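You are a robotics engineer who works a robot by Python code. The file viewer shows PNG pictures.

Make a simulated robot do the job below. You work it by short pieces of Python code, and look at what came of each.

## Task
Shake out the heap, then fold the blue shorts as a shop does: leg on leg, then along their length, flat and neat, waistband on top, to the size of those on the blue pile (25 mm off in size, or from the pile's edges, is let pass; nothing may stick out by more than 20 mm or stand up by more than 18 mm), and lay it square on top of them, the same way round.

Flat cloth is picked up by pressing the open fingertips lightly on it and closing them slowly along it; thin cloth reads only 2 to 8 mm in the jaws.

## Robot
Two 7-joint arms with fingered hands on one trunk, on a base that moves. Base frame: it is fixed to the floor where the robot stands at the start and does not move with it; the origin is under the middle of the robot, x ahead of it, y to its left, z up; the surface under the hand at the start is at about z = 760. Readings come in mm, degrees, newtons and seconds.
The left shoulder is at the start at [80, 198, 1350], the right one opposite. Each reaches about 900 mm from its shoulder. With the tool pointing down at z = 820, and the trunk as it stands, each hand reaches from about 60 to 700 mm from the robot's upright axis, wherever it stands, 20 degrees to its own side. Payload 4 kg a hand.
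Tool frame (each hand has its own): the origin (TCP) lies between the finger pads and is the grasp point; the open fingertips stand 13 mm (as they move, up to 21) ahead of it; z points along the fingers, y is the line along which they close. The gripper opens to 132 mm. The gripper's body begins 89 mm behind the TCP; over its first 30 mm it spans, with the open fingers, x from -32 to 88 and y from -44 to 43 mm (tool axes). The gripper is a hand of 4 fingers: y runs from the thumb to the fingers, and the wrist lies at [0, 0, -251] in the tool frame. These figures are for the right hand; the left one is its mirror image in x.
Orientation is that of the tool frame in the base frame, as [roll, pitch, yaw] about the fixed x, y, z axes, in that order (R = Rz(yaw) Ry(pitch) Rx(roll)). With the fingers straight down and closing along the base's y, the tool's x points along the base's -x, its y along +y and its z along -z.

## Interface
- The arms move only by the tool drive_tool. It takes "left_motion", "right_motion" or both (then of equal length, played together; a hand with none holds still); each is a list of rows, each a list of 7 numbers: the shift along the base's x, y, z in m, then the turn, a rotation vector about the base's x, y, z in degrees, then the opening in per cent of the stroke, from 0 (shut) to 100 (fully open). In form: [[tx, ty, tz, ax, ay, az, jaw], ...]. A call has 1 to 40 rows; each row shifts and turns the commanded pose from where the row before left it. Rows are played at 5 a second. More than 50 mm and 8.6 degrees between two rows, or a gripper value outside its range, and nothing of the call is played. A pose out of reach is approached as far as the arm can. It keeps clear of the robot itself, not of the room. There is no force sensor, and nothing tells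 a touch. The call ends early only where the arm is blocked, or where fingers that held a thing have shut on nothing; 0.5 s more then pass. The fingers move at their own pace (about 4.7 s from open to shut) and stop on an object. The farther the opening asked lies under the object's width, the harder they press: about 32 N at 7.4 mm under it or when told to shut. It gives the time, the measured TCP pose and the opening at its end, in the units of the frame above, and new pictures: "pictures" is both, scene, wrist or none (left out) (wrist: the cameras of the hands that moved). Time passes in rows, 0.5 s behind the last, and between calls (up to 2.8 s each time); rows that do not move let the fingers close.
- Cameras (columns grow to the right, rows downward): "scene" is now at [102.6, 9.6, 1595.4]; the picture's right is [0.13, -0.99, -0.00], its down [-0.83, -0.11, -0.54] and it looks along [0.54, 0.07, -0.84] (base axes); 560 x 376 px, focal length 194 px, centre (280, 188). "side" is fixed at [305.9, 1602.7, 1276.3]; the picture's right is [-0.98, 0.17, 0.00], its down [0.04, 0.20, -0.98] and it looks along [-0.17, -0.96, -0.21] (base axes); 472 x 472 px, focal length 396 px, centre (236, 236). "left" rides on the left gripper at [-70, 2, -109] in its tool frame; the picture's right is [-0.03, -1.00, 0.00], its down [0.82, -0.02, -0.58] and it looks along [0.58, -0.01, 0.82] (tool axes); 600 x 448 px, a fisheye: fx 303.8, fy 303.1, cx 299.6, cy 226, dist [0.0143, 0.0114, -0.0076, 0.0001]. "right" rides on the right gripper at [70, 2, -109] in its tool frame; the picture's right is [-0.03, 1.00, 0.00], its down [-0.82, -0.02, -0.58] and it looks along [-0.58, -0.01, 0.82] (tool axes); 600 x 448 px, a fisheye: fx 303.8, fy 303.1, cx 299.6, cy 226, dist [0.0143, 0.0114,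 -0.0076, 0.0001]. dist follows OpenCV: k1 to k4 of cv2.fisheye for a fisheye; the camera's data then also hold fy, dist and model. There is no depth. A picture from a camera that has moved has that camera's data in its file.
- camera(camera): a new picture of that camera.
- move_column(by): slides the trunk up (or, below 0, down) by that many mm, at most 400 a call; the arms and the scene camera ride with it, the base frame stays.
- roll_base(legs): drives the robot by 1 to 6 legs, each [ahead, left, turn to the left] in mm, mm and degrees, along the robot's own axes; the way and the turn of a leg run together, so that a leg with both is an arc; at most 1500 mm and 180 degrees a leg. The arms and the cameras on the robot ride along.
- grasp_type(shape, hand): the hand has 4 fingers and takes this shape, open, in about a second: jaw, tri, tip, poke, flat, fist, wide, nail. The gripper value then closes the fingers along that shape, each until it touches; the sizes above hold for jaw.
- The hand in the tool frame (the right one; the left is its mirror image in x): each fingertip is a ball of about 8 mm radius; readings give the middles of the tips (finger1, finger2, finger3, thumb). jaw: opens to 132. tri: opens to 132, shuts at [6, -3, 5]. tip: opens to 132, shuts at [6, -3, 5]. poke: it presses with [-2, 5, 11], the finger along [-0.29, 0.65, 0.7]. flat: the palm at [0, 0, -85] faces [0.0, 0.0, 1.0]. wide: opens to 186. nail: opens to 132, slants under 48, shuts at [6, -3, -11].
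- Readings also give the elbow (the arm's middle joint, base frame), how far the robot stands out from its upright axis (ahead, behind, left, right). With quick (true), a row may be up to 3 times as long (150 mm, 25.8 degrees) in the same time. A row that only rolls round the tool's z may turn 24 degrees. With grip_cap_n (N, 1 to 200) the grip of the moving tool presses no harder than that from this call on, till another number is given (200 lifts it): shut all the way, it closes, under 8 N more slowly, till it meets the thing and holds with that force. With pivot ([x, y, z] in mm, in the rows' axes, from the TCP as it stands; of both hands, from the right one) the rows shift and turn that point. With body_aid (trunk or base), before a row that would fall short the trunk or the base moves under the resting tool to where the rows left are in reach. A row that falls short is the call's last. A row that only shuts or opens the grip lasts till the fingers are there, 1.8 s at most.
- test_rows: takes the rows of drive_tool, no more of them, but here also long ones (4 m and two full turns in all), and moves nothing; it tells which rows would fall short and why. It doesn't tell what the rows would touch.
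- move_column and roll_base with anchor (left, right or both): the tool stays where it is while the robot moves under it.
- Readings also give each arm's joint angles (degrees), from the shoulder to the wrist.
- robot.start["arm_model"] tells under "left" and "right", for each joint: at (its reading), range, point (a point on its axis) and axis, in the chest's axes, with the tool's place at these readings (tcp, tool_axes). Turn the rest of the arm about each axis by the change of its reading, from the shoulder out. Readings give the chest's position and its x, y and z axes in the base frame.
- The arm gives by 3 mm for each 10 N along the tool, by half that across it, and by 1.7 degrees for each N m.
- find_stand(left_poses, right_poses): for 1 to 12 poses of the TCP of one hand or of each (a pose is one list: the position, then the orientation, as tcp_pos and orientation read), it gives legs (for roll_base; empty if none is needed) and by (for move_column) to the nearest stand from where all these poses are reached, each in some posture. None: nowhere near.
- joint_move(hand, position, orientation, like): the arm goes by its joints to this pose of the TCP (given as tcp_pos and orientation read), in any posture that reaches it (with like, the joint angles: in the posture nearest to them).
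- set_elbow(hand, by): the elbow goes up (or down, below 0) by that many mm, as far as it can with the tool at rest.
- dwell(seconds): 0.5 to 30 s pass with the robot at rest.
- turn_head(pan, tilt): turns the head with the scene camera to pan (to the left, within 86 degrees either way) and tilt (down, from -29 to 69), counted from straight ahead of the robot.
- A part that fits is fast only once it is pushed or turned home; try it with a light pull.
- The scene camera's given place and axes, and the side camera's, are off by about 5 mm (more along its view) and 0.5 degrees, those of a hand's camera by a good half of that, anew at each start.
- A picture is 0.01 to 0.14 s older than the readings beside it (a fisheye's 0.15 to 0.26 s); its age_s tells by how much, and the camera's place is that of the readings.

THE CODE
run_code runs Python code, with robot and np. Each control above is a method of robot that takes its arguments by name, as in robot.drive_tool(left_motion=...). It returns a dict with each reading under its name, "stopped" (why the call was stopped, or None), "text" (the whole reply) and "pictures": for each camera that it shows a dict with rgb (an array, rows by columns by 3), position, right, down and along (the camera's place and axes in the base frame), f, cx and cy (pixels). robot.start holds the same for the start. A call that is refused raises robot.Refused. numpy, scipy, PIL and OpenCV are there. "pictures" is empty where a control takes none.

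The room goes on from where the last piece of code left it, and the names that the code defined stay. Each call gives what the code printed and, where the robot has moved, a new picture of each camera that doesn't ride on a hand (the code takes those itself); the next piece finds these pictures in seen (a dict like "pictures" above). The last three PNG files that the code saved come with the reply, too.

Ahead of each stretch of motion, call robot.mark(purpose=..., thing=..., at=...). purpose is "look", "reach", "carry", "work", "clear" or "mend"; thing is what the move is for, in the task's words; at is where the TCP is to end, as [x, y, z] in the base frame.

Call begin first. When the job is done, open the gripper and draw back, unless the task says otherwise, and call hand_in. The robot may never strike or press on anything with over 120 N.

Request:
begin()

```text
The code runs in /workdir/runs/start0.
clock: 0.0
left_tcp_pos: [353.9, 160.1, 994.9]
left_orientation: [180.0, 0.0, -180.0]
left_opening: 131.9
left_shape: jaw
left_fingertips: [[-18.1, 74.1, 5.0], [18.0, 74.4, 5.3], [17.7, -73.4, 4.7], [-18.5, -73.5, 5.1]]
left_joint angles: [-7.9, -57.4, 93.0, 80.6, 112.0, 157.1, -150.1]
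left_elbow: [66.0, 199.0, 1144.0]
right_tcp_pos: [367.0, -126.8, 1009.1]
right_orientation: [180.0, 0.0, -180.0]
right_opening: 131.9
right_shape: jaw
right_fingertips: [[18.0, 73.9, 5.3], [-18.3, 74.5, 5.1], [-18.3, -74.0, 4.8], [17.1, -74.0, 5.7]]
right_joint angles: [-13.8, -52.1, 95.1, 75.1, 105.8, 163.9, 29.7]
right_elbow: [88.0, -196.0, 1149.0]
trunk travel left (down, up): [-760.0, 80.0]
robot x, y, heading: [-3.2, -1.2, -0.1]
stands out: [450.0, 280.0, 280.0, 300.0]
chest position: [1.1, 0.1, 1350.2]
chest axes: [[1.0, 0.0, -0.0008], [0.0, 1.0, -0.0001], [0.0008, 0.0001, 1.0]]
head pan, tilt: [7.6, 57.0]
at 0 s; pictures: scene, side
```

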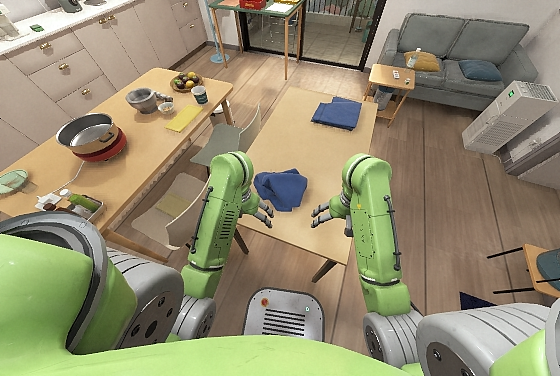

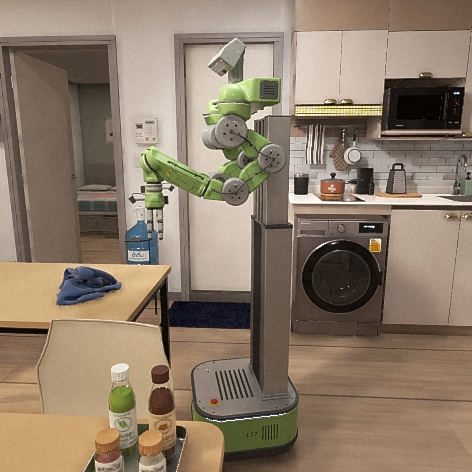

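```python
import numpy as np, cv2
from PIL import Image
print(robot.start.keys())
P={}
for c in ['scene','side','left','right']:
    r=robot.camera(camera=c)
    P[c]=r['pictures'][c]
    print(c,{k:v for k,v in P[c].items() if k!='rgb'})
def up(img,box=None,s=3,name='a.png'):
    im=Image.fromarray(img)
    if box: im=im.crop(box)
    im=im.resize((int(im.width*s),int(im.height*s)),Image.LANCZOS); im.save(name)
up(P['scene']['rgb'],(200,70,420,290),5,'s.png')
up(P['left']['rgb'],None,2,'l.png')
up(P['right']['rgb'],None,2,'r.png')
print(robot.start['arm_model'])
```

```text
dict_keys(['stopped', 'text', 'clock', 'left_tcp_pos', 'left_orientation', 'left_opening', 'left_shape', 'left_fingertips', 'left_joint angles', 'left_elbow', 'right_tcp_pos', 'right_orientation', 'right_opening', 'right_shape', 'right_fingertips', 'right_joint angles', 'right_elbow', 'trunk travel left (down, up)', 'robot x, y, heading', 'stands out', 'chest position', 'chest axes', 'head pan, tilt', 'pictures', 'arm_model'])
scene {'position': array([ 102.6,    9.6, 1595.4]), 'right': array([ 1.323e-01, -9.912e-01, -1.000e-04]), 'down': array([-0.8317, -0.111 , -0.544 ]), 'along': array([ 0.5392,  0.072 , -0.8391]), 'f': 193.6, 'cx': 280.0, 'cy': 188.0, 'age_s': 0.014}
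side {'position': array([ 305.9, 1602.7, 1276.3]), 'right': array([-0.9848,  0.1737,  0.    ]), 'down': array([ 0.0361,  0.2049, -0.9781]), 'along': array([-0.1699, -0.9632, -0.2081]), 'f': 395.6, 'cx': 236.0, 'cy': 236.0, 'age_s': 0.078}
left {'position': array([ 422.9,  160.6, 1103.5]), 'right': array([ 2.440e-02, -9.997e-01, -1.000e-04]), 'down': array([-0.8161, -0.0199,  0.5777]), 'along': array([-0.5775, -0.014 , -0.8162]), 'f': 303.8, 'cx': 299.6, 'cy': 226.0, 'fy': 303.1, 'dist': array([ 0.0143,  0.0114, -0.0076,  0.0001]), 'model': 'fisheye', 'age_s': 0.237}
right {'position': array([ 296.5, -124.7, 1117. ]), 'right': array([ 0.0267,  0.9997, -0.    ]), 'down': array([ 0.8165, -0.0218,  0.5769]), 'along': array([ 0.5767, -0.0154, -0.8169]), 'f': 303.8, 'cx': 299.6, 'cy': 226.0, 'fy': 303.1, 'dist': array([ 0.0143,  0.0114, -0.0076,  0.0001]), 'model': 'fisheye', 'age_s': 0.214}
{'left': {'at': [-7.87, -57.39, 93.0, 80.59, 112.0, 157.07, -150.11], 'range': [[-107.0, 107.0], [-66.0, 124.0], [-26.0, 95.0], [2.0, 147.0], [-164.0, 164.0], [-164.0, 164.0], [-172.0, 172.0]], 'point': [[78.8, 197.5, 100.3], [78.9, 197.5, 0.2], [-61.2, 216.8, -90.4], [64.8, 199.4, -205.9], [167.3, 185.3, -195.0], [351.7, 159.8, -103.2], [351.8, 159.8, -173.2]], 'axis': [[-0.0008, -0.0001, 1.0], [-0.1369, -0.9906, -0.0002], [-0.1369, -0.9906, -0.0002], [-0.1369, -0.9906, -0.0002], [-0.8884, 0.1228, -0.4423], [-0.7517, 0.4313, 0.4989], [-0.0022, -0.0009, 1.0]], 'slides': [False, False, False, False, False, False, False], 'tcp': [352.2, 160.0, -354.6], 'tool_axes': [[-1.0, 0.0004, -0.0022], [0.0003, 1.0, 0.0009], [0.0022, 0.0009, -1.0]]}, 'right': {'at': [-13.85, -52.09, 95.1, 75.08, 105.82, 163.9, 29.69], 'range': [[-107.0, 107.0], [-66.0, 124.0], [-26.0, 95.0], [2.0, 147.0], [-164.0, 164.0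], [-164.0, 164.0], [-172.0, 172.0]], 'point': [[78.8, -197.6, 100.2], [78.9, -197.6, 0.2], [-49.7, -229.3, -103.1], [87.2, -195.6, -201.2], [187.3, -170.9, -186.9], [364.9, -127.1, -89.1], [365.0, -127.1, -159.1]], 'axis': [[0.0008, 0.0001, -1.0], [0.2393, -0.9709, 0.0001], [0.2393, -0.9709, 0.0001], [0.2393, -0.9709, 0.0001], [0.8562, 0.2111, 0.4716], [0.7533, 0.4287, -0.4988], [0.0014, 0.0006, -1.0]], 'slides': [False, False, False, False, False, False, False], 'tcp': [365.3, -126.9, -340.4], 'tool_axes': [[-1.0, 0.0007, -0.0014], [0.0007, 1.0, 0.0006], [0.0014, 0.0006, -1.0]]}}
at 0 s; pictures: s.png, l.png, r.png
```

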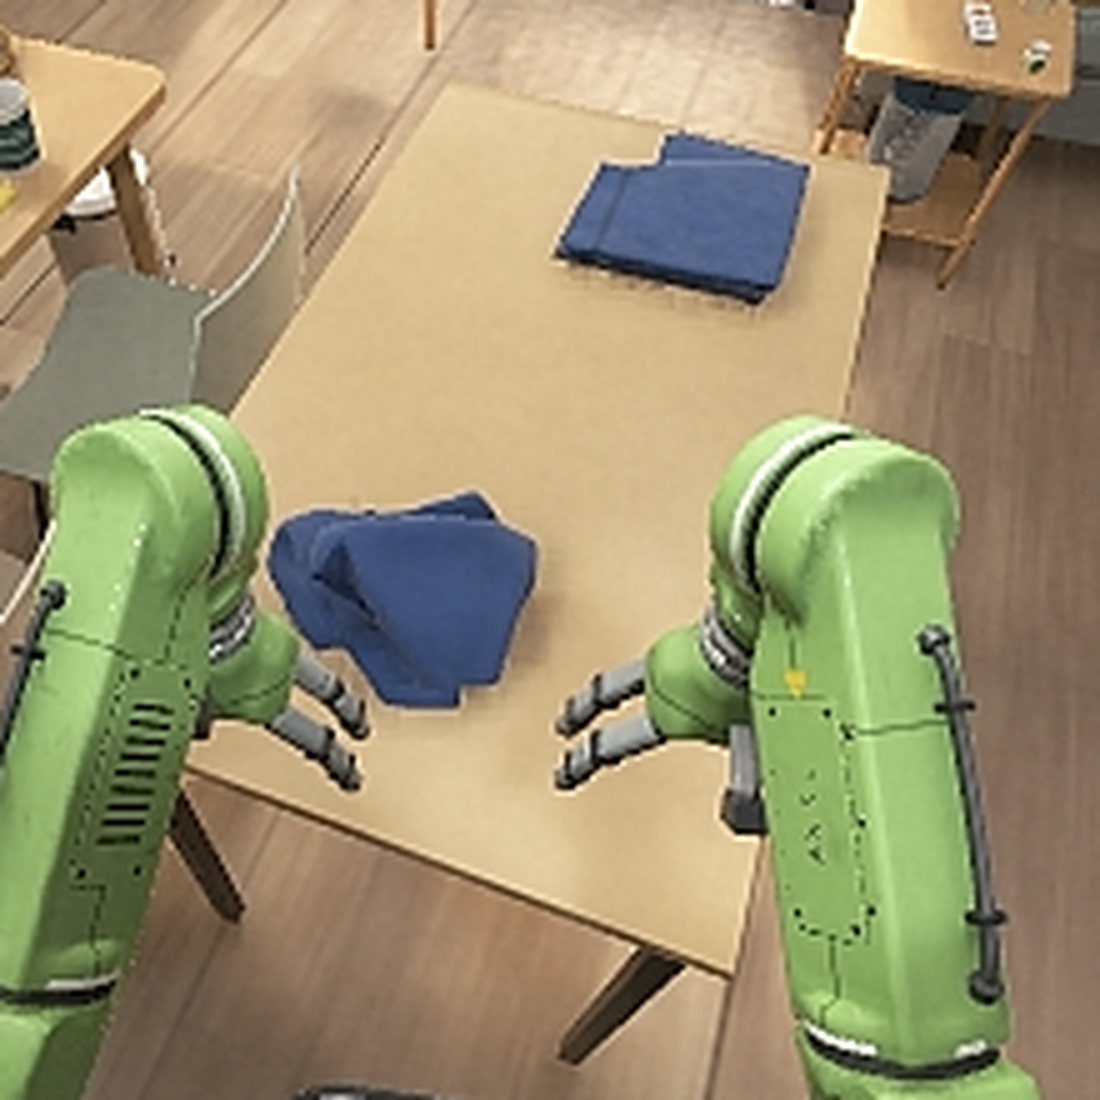

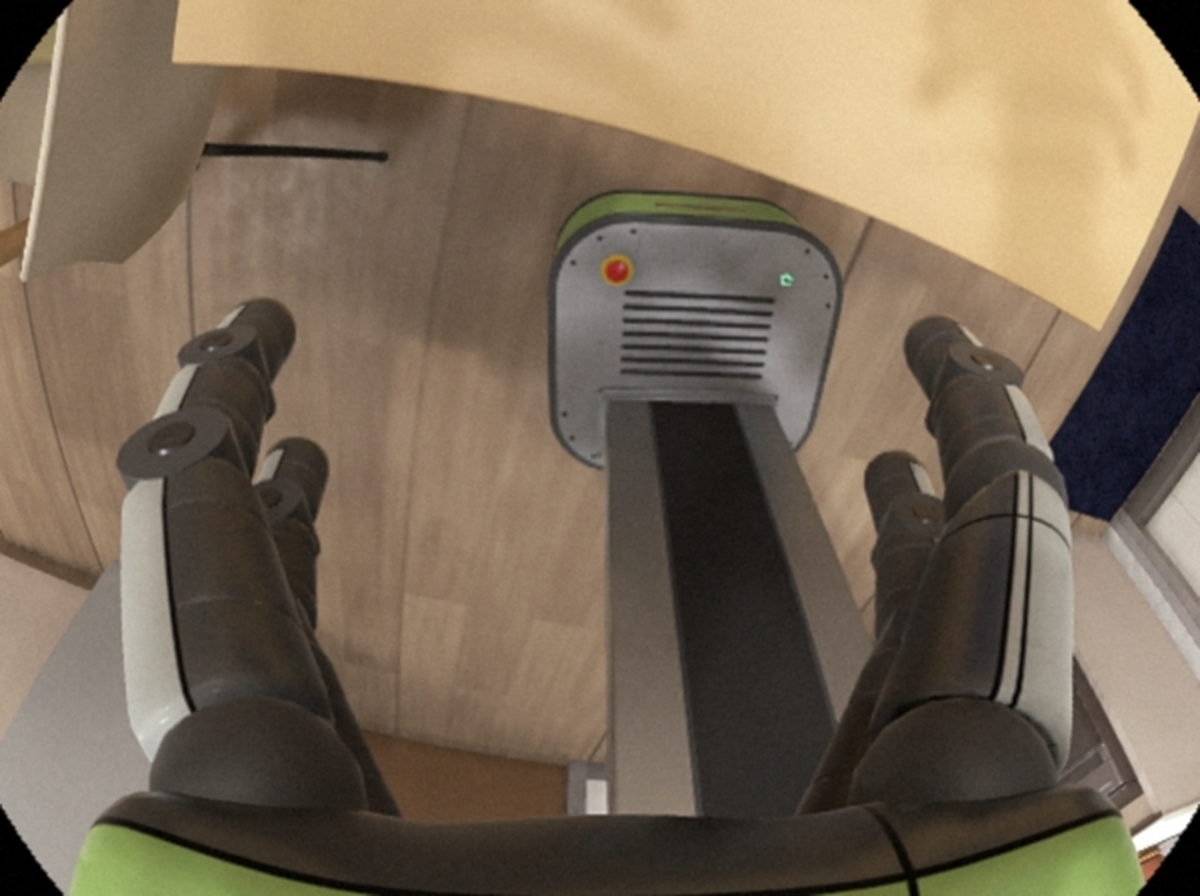

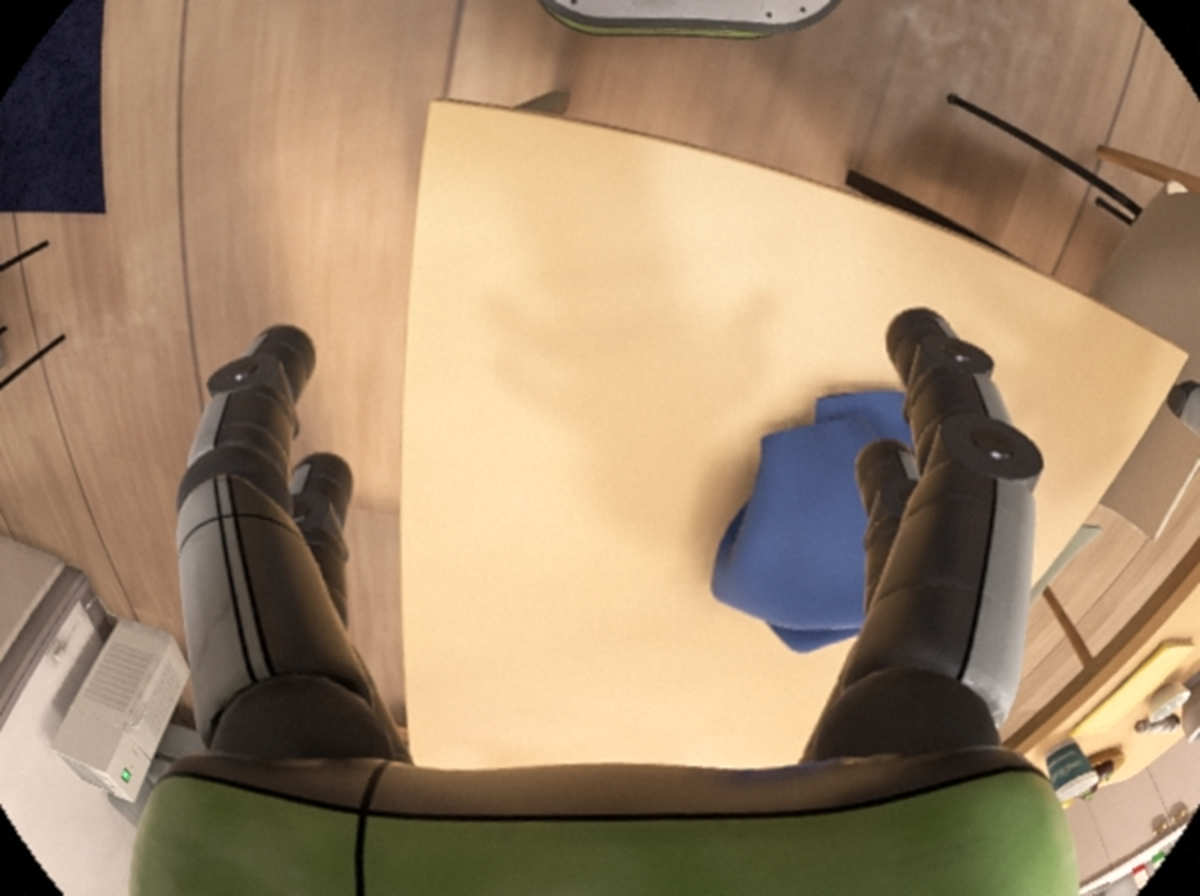

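```python
from PIL import ImageDraw
from scipy.spatial.transform import Rotation as Rot
def proj(c,X):
    X=np.asarray(X,float); d=X-c['position']
    x=d@c['right']; y=d@c['down']; z=d@c['along']
    if c.get('model')=='fisheye':
        r=np.hypot(x,y); th=np.arctan2(r,z); k=c['dist']
        td=th*(1+k[0]*th**2+k[1]*th**4+k[2]*th**6+k[3]*th**8)
        s=td/np.maximum(r,1e-9)
        return np.stack([c['cx']+c['f']*x*s,c['cy']+c['fy']*y*s],-1)
    z=np.maximum(z,1e-3)
    return np.stack([c['cx']+c['f']*x/z,c['cy']+c['f']*y/z],-1)
def ray(c,u,v):
    if c.get('model')=='fisheye':
        a=(u-c['cx'])/c['f']; b=(v-c['cy'])/c['fy']; td=np.hypot(a,b); k=c['dist']; th=td
        for i in range(20): th=td/(1+k[0]*th**2+k[1]*th**4+k[2]*th**6+k[3]*th**8)
        s=np.sin(th)/max(td,1e-9)
        d=a*s*c['right']+b*s*c['down']+np.cos(th)*c['along']
    else:
        d=(u-c['cx'])/c['f']*c['right']+(v-c['cy'])/c['f']*c['down']+c['along']
    return d/np.linalg.norm(d)
def onz(c,u,v,z=760):
    d=ray(c,u,v); return c['position']+d*(z-c['position'][2])/d[2]
def tri(obs):
    A=np.zeros((3,3));b=np.zeros(3)
    for c,u,v in obs:
        d=ray(c,u,v);M=np.eye(3)-np.outer(d,d);A+=M;b+=M@c['position']
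    X=np.linalg.solve(A,b)
    return X,[np.linalg.norm(np.cross(X-c['position'],ray(c,u,v))) for c,u,v in obs]
def ortho(c,xr,yr,z=760,s=1.0,name='o.png',grid=100,gain=1.0,gamma=1.0,marks=None):
    # up = +x, left = +y
    H=int((xr[1]-xr[0])*s);W=int((yr[1]-yr[0])*s)
    xs=xr[1]-(np.arange(H)+.5)/s; ys=yr[1]-(np.arange(W)+.5)/s
    X=np.stack(list(np.meshgrid(xs,ys,indexing='ij'))+[np.full((H,W),float(z))],-1)
    uv=proj(c,X).astype(np.float32)
    o=cv2.remap(np.ascontiguousarray(c['rgb']),uv[...,0]-OFF,uv[...,1]-OFF,cv2.INTER_CUBIC)
    o=np.clip(255*((o/255.)**gamma)*gain,0,255).astype(np.uint8)
    im=Image.fromarray(o);d=ImageDraw.Draw(im,'RGBA')
    if grid:
        for x in range(int(np.ceil(xr[0]/grid))*grid,int(xr[1]),grid):
            r=(xr[1]-x)*s; d.line([(0,r),(W,r)],fill=(255,255,255,70)); d.text((2,r),str(x),fill=(255,0,0,255))
        for y in range(int(np.ceil(yr[0]/grid))*grid,int(yr[1]),grid):
            r=(yr[1]-y)*s; d.line([(r,0),(r,H)],fill=(255,255,255,70)); d.text((r+2,2),str(y),fill=(255,0,0,255))
    if marks is not None:
        for m in marks:
            u=(yr[1]-m[1])*s;v=(xr[1]-m[0])*s; d.ellipse([u-3,v-3,u+3,v+3],outline=(255,255,0,255))
    if name: im.save(name)
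    return o
OFF=0.5
def avg(cam,n=6):
    cs=[robot.camera(camera=cam)['pictures'][cam] for i in range(n)]
    c=dict(cs[-1]); c['rgb']=np.mean([k['rgb'] for k in cs],0).round().astype(np.uint8); return c
S0=avg('scene');D0=avg('side')
ortho(S0,(200,1700),(-700,500),760,0.8,'o.png')
up(S0['rgb'],(300,85,375,140),14,'s.png')
up(D0['rgb'],(0,230,200,350),6,'d.png')
```

```text
at 0 s; pictures: o.png, s.png, d.png
```

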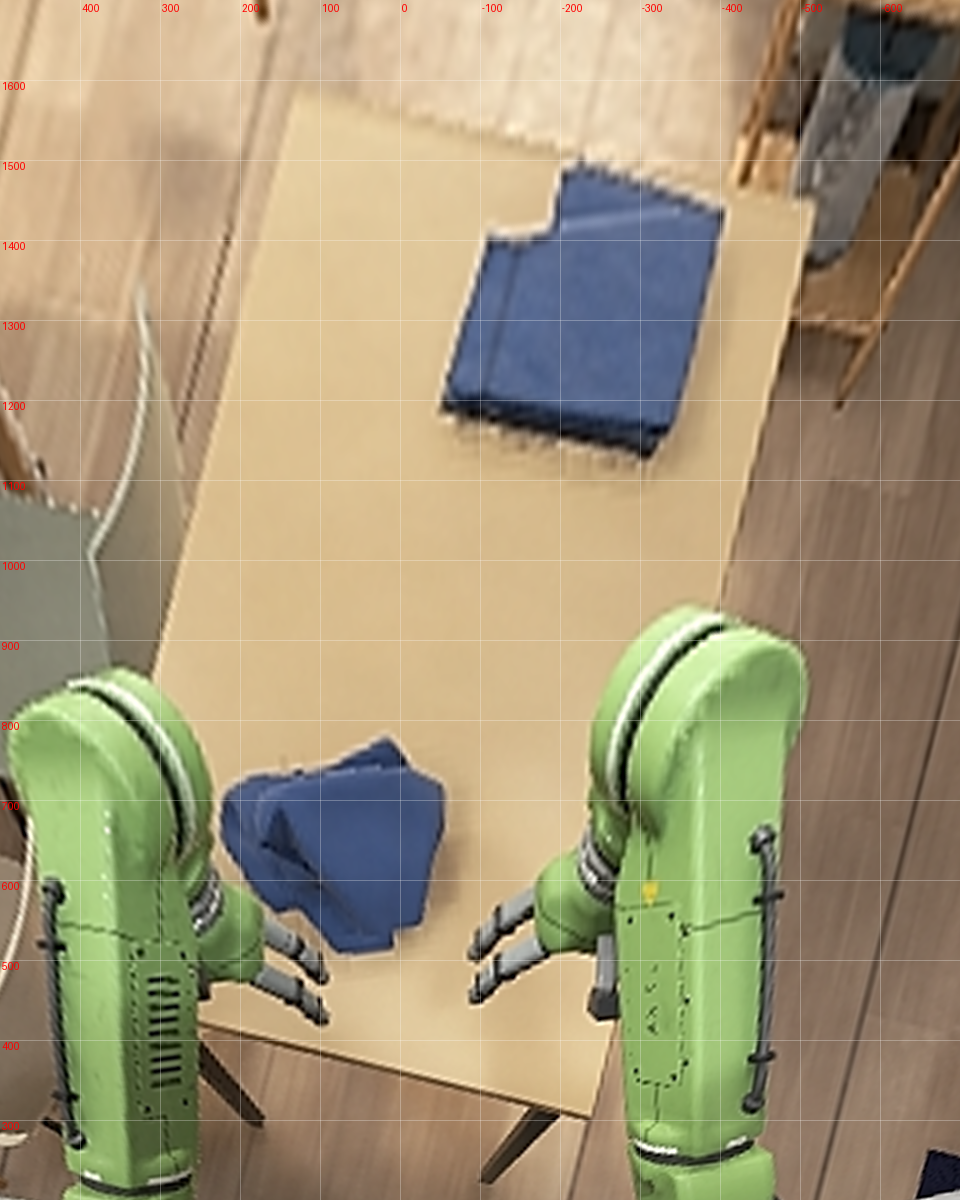

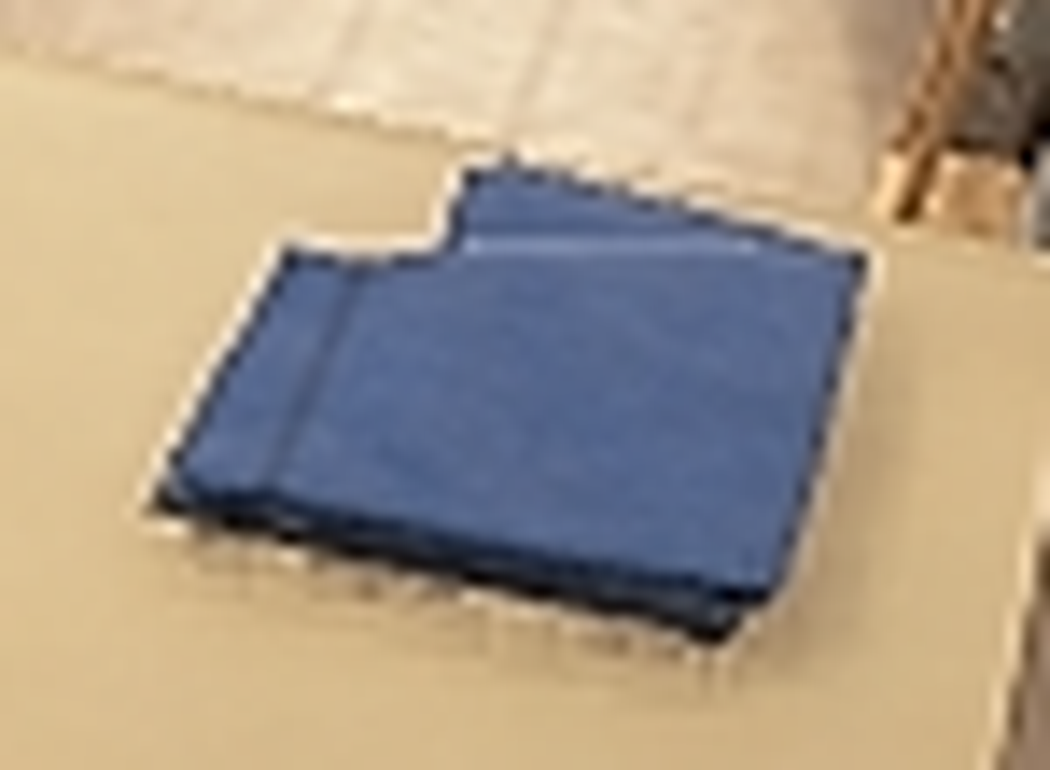

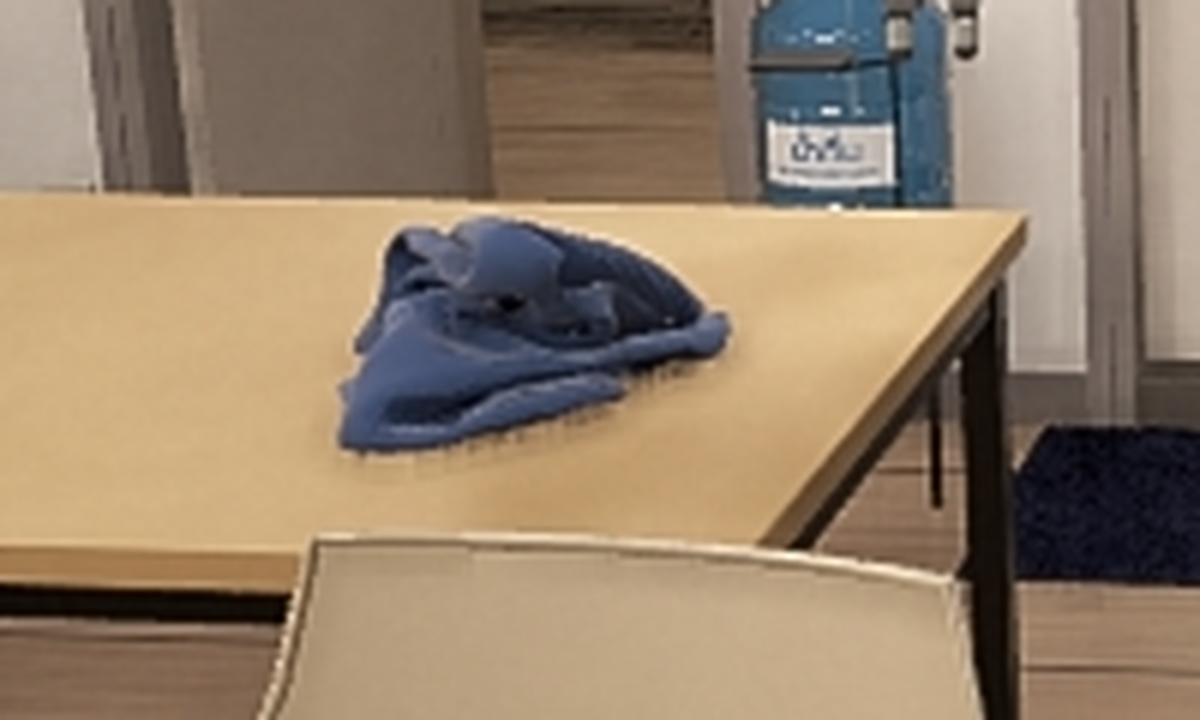

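```python
ortho(S0,(-600,2000),(-2000,800),0,0.4,'o.png',grid=200)
up(S0['rgb'],(240,155,320,225),14,'s.png')
up(D0['rgb'],(45,255,135,315),13,'d.png')
# table corners by triangulation
L0=P['left'];R0=P['right']
print('near right',tri([(S0,200+735/5,70+975/5),(R0,432/2,100/2),(L0,1100/2,330/2),(D0,1027/6,230+212/6)]))
print('near left',tri([(R0,1188/2,352/2),(L0,173/2,63/2)]))
```

```text
near right (array([ 300.99017716, -231.78818283,  751.68474364]), [np.float64(10.87085780695866), np.float64(10.335438604377378), np.float64(1.6328726193208634), np.float64(6.529018565085606)])
near left (array([461.2914182 , 432.62261841, 740.07775133]), [np.float64(0.9901435401435791), np.float64(0.9901435401436139)])
at 0 s; pictures: o.png, s.png, d.png
```

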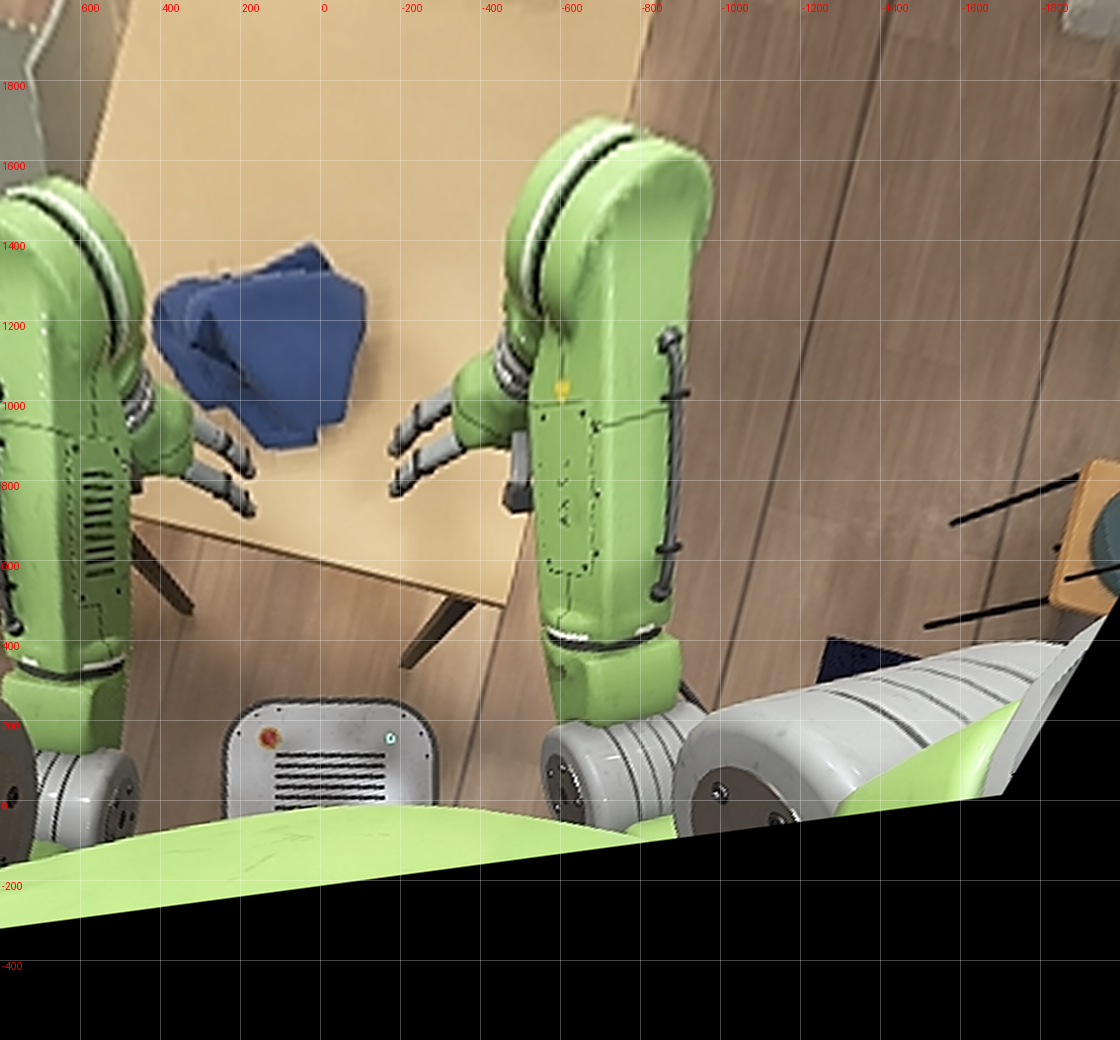

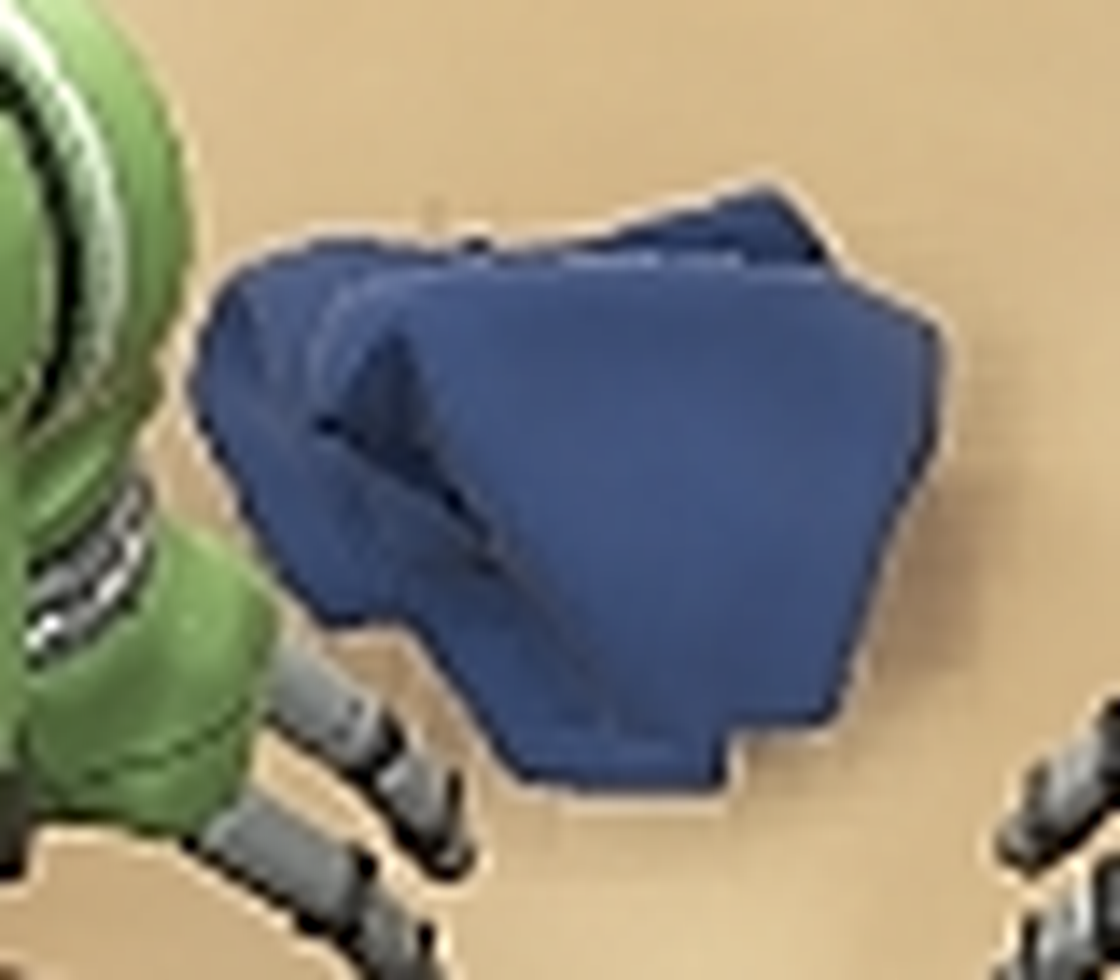

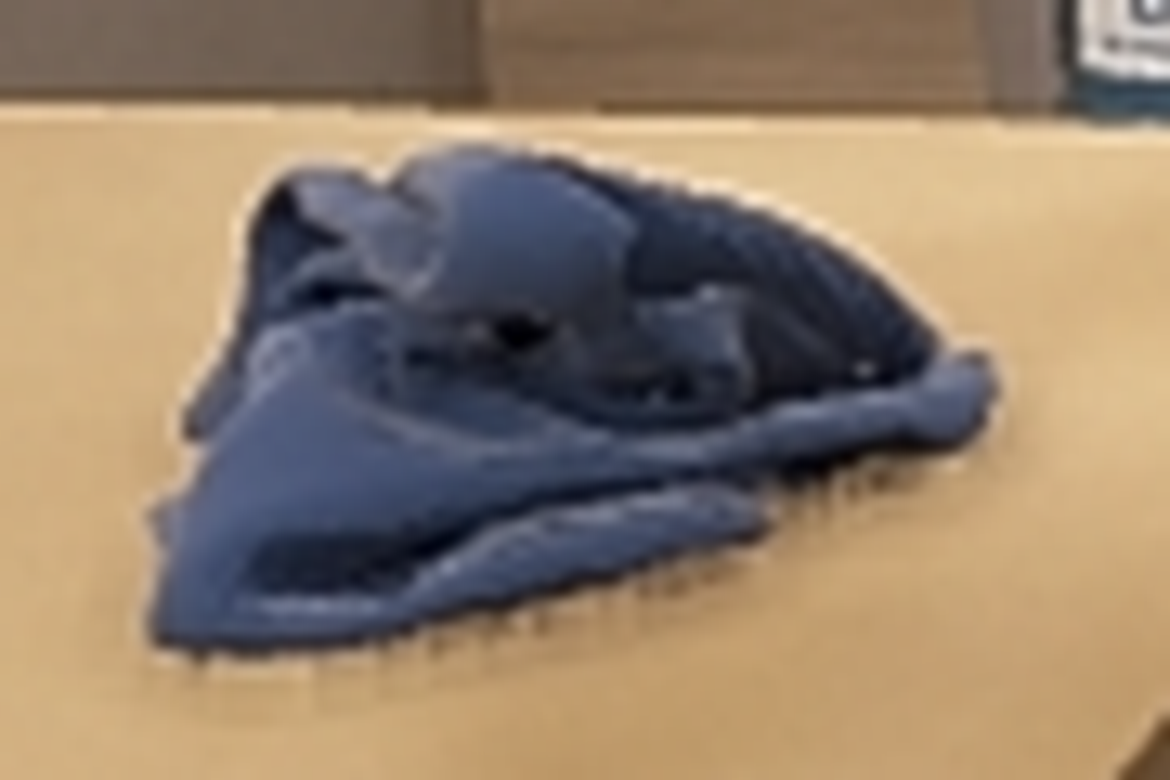

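```python
def leg_to(p0,p1):
    th=np.radians(p1[2]-p0[2]); h=np.radians(p0[2])
    d=np.array([[np.cos(h),np.sin(h)],[-np.sin(h),np.cos(h)]])@(np.array(p1[:2],float)-np.array(p0[:2],float))
    if abs(th)<1e-6: return [float(d[0]),float(d[1]),0.0]
    V=np.array([[np.sin(th),-(1-np.cos(th))],[1-np.cos(th),np.sin(th)]])/th
    v=np.linalg.solve(V,d); return [float(v[0]),float(v[1]),float(np.degrees(th))]
p0=robot.start['robot x, y, heading']
legs=[leg_to(p0,[0,-550,p0[2]]),leg_to([0,-550,p0[2]],[660,-550,76.3])]
print(legs)
robot.mark(purpose='reach',thing='the heap (blue shorts)',at=[620,-130,1000])
r=robot.roll_base(legs=legs); print(r['text'])
```

```text
[[4.157831333327513, -548.7935790792415, 0.0], [559.9485997014225, -439.0557855583394, 76.39999999999999]]
clock: 7.0
left_tcp_pos: [585.0, -167.2, 995.2]
left_orientation: [180.0, 0.1, -104.2]
left_opening: 131.9
left_shape: jaw
left_fingertips: [[-18.1, 74.1, 5.0], [18.0, 74.4, 5.3], [17.7, -73.4, 4.7], [-18.5, -73.5, 5.1]]
left_joint angles: [-7.9, -57.4, 93.1, 80.5, 112.0, 157.1, -150.1]
left_elbow: [477.0, -436.0, 1144.0]
right_tcp_pos: [866.1, -224.8, 1009.8]
right_orientation: [180.0, 0.0, -104.3]
right_opening: 131.9
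right_shape: jaw
right_fingertips: [[18.0, 73.9, 5.3], [-18.3, 74.5, 5.1], [-18.3, -74.0, 4.8], [17.1, -74.0, 5.7]]
right_joint angles: [-13.9, -52.1, 95.2, 74.9, 105.8, 164.0, 29.7]
right_elbow: [865.0, -511.0, 1149.0]
trunk travel left (down, up): [-760.0, 80.0]
robot x, y, heading: [652.8, -547.4, 75.9]
stands out: [450.0, 280.0, 280.0, 290.0]
chest position: [653.1, -548.6, 1350.2]
chest axes: [[0.2455, 0.9694, 0.0004], [-0.9694, 0.2455, -0.0008], [-0.0009, -0.0002, 1.0]]
head pan, tilt: [7.6, 57.0]
cut short: leg 2
at 7 s; pictures: scene, side
```

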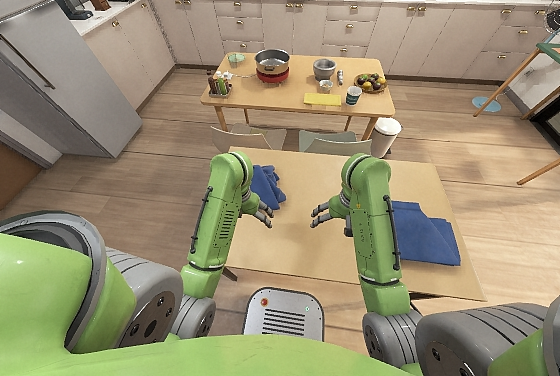

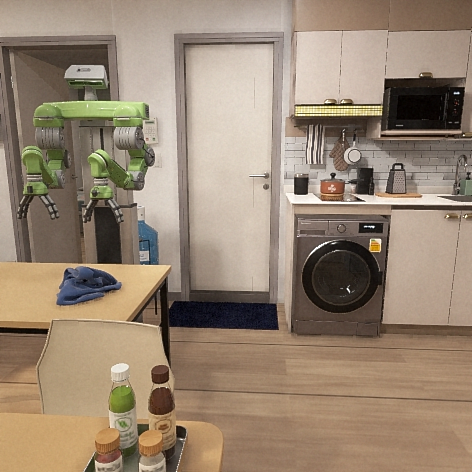

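```python
print(r['stopped'])
S1=avg('scene');L1=avg('left',3);R1=avg('right',3)
up(S1['rgb'],(190,130,500,320),4,'s.png')
up(L1['rgb'],None,2,'l.png')
up(R1['rgb'],None,2,'r.png')
```

```text
None
at 7 s; pictures: s.png, l.png, r.png
```

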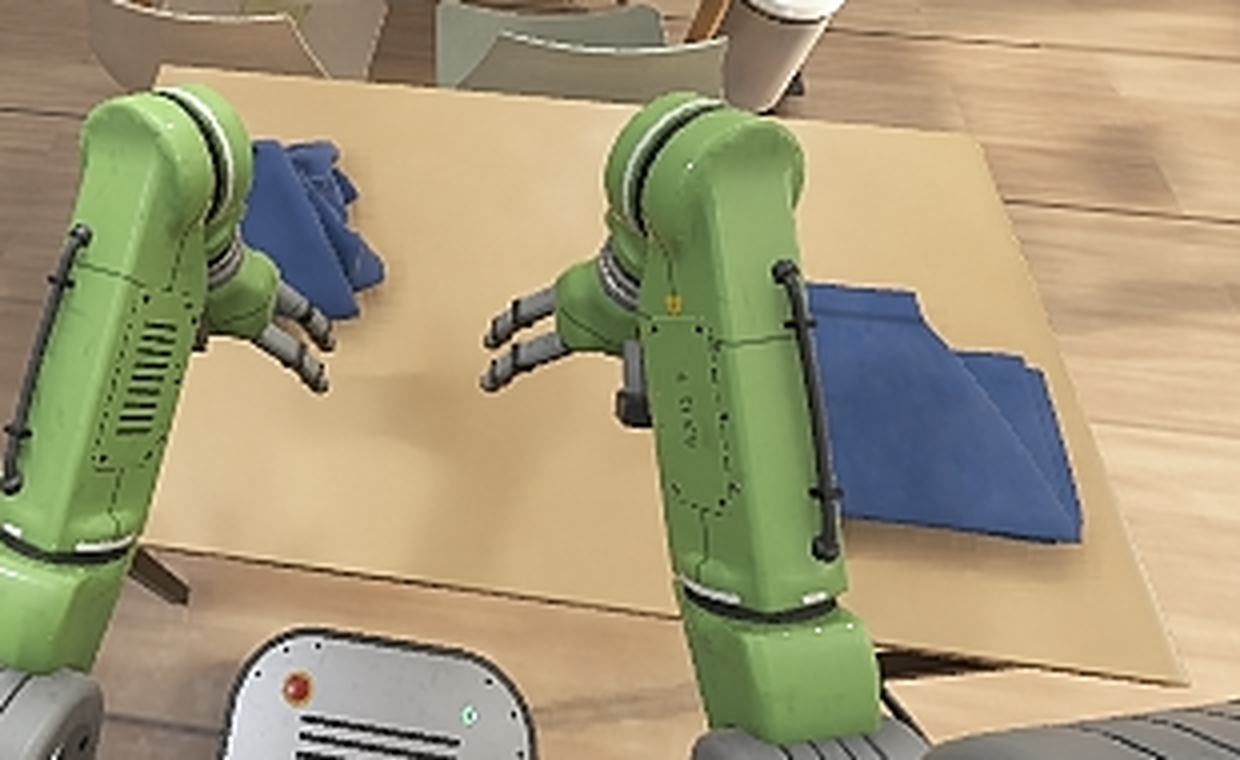

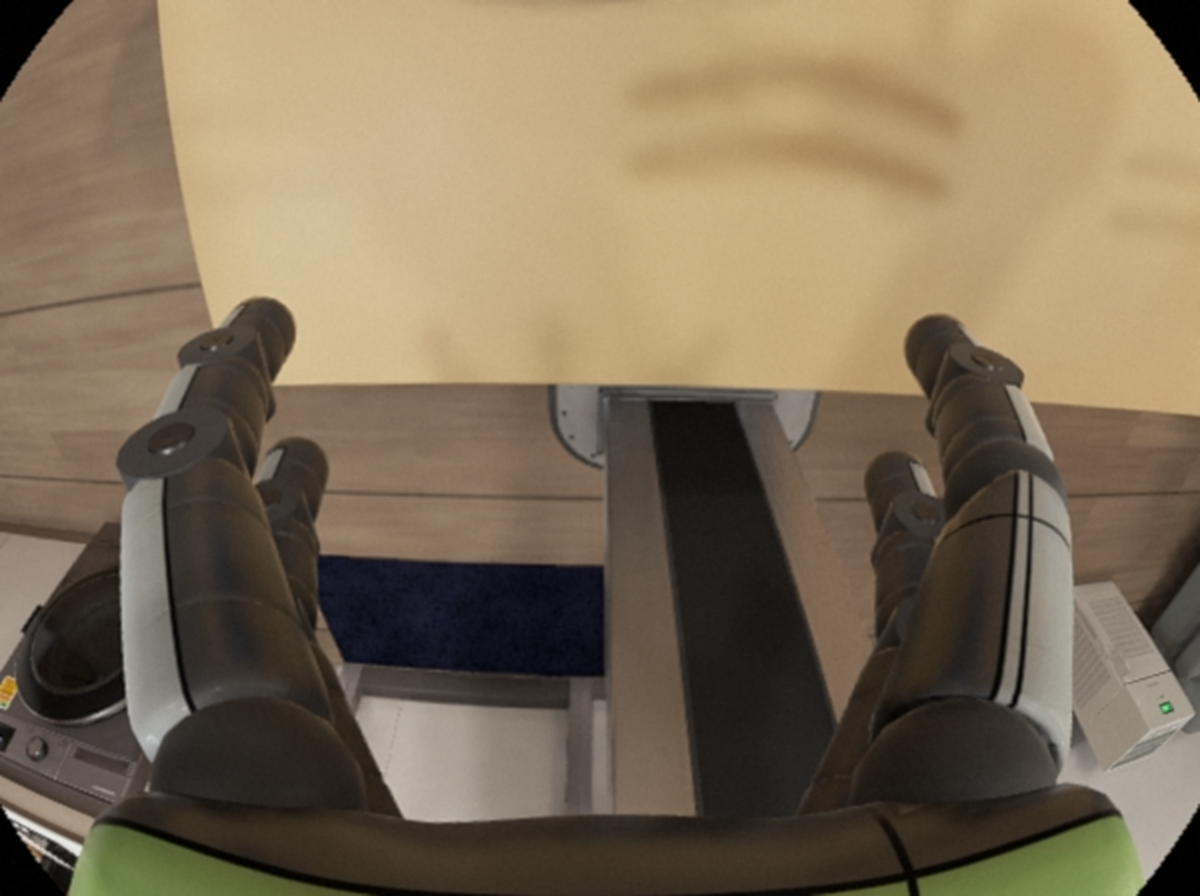

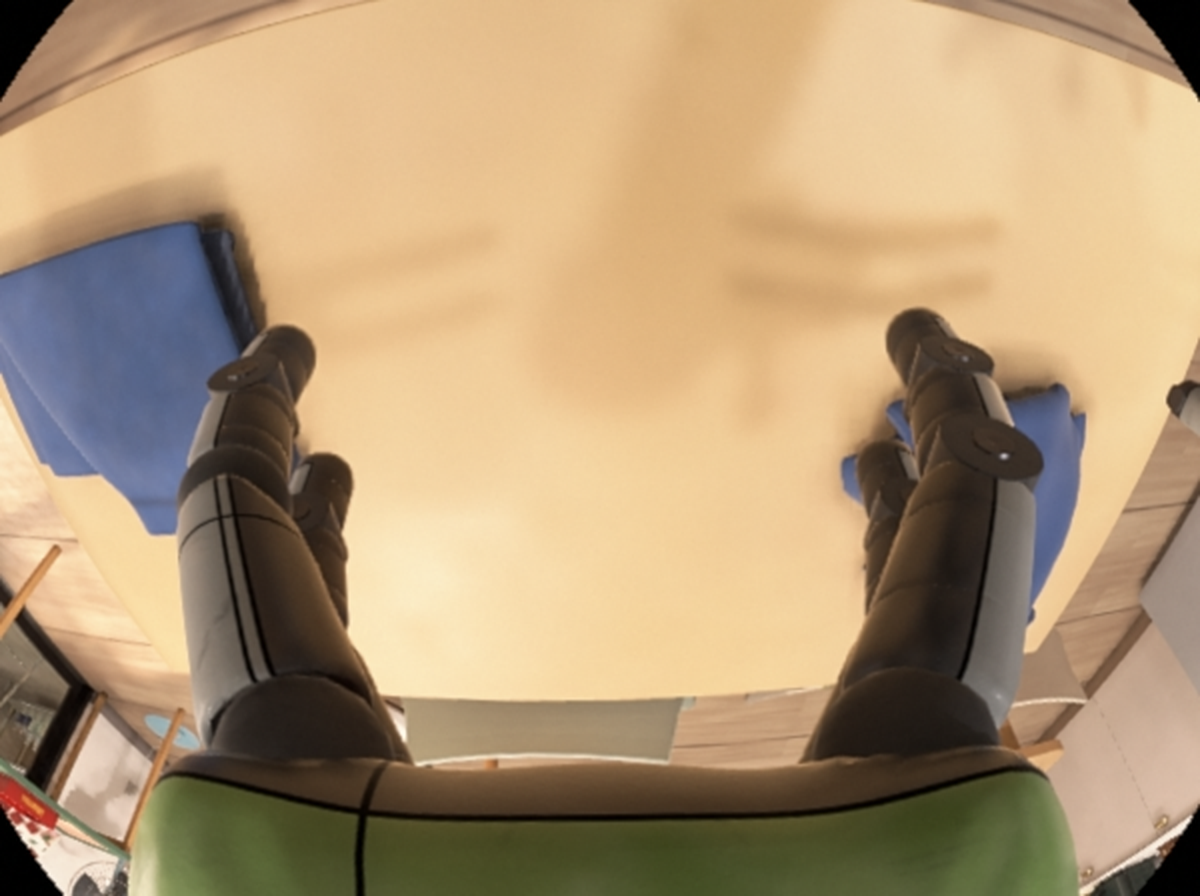

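```python
WH=76.3; WO=np.array([652.8,-547.4,0.])
RW=Rot.from_euler('z',WH,degrees=True).as_matrix()
def toW(p): return (np.asarray(p,float)-WO)@RW
def toB(p): return np.asarray(p,float)@RW.T+WO
def camW(c):
    d=dict(c); d['position']=toW(c['position'])
    for k in ('right','down','along'): d[k]=np.asarray(c[k])@RW
    return d
def look(cam,n=4): return camW(avg(cam,n))
s0,s1,d0,l0,r0,l1,r1=[camW(c) for c in (S0,S1,D0,L0,R0,L1,R1)]
print('far-left(W)',tri([(s1,190+160/4,130+66/4),(r0,1188/2,352/2),(l0,173/2,63/2)]))
print('far-right(W)',tri([(s1,190+977/4,130+135/4),(s0,200+448/5,70+83/5)]))
print('near-right(W)',tri([(s1,190+1190/4,130+685/4),(s0,200+890/5,70+168/5)]))
print('pile fold right',tri([(s1,190+1082/4,130+541/4),(s0,300+868/14,85+258/14)]))
print('pile waist right',tri([(s1,190+915/4,130+292/4),(s0,300+285/14,85+247/14),(r1,148/2,533/2)]))
print('pile fold left',tri([(r1,197/2,222/2),(s0,300+778/14,85+585/14)]))
a=ortho(s1,(150,950),(-850,500),750,0.8,None);b=ortho(s0,(150,950),(-850,500),750,0.8,None);c=ortho(r1,(150,950),(-850,500),750,0.8,None)
ortho(s1,(150,950),(-850,500),750,0.9,'o1.png');ortho(s0,(150,950),(-850,500),750,0.9,'o2.png');ortho(r1,(150,950),(-850,500),750,0.9,'o3.png')
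```

```text
far-left(W) (array([912.23379261, 417.94839305, 737.45365966]), [np.float64(3.5440984380246534), np.float64(1.064205768088888), np.float64(3.070129311816274)])
far-right(W) (array([ 885.73678217, -745.47124337,  768.04714965]), [np.float64(10.583287062000343), np.float64(10.583287062000396)])
near-right(W) (array([ 225.41507092, -726.60935362,  786.69598474]), [np.float64(6.066025358439641), np.float64(6.066025358439495)])
pile fold right (array([ 333.53919627, -655.01099677,  809.16085079]), [np.float64(8.880913221393879), np.float64(8.880913221393797)])
pile waist right (array([ 603.12827066, -568.94331701,  795.32761193]), [np.float64(13.939071678973551), np.float64(8.562303258986589), np.float64(15.245692010890721)])
pile fold left (array([ 334.05287182, -323.66194075,  858.15845126]), [np.float64(0.20799152626020323), np.float64(0.20799152626034)])
at 7 s; pictures: o1.png, o2.png, o3.png
```

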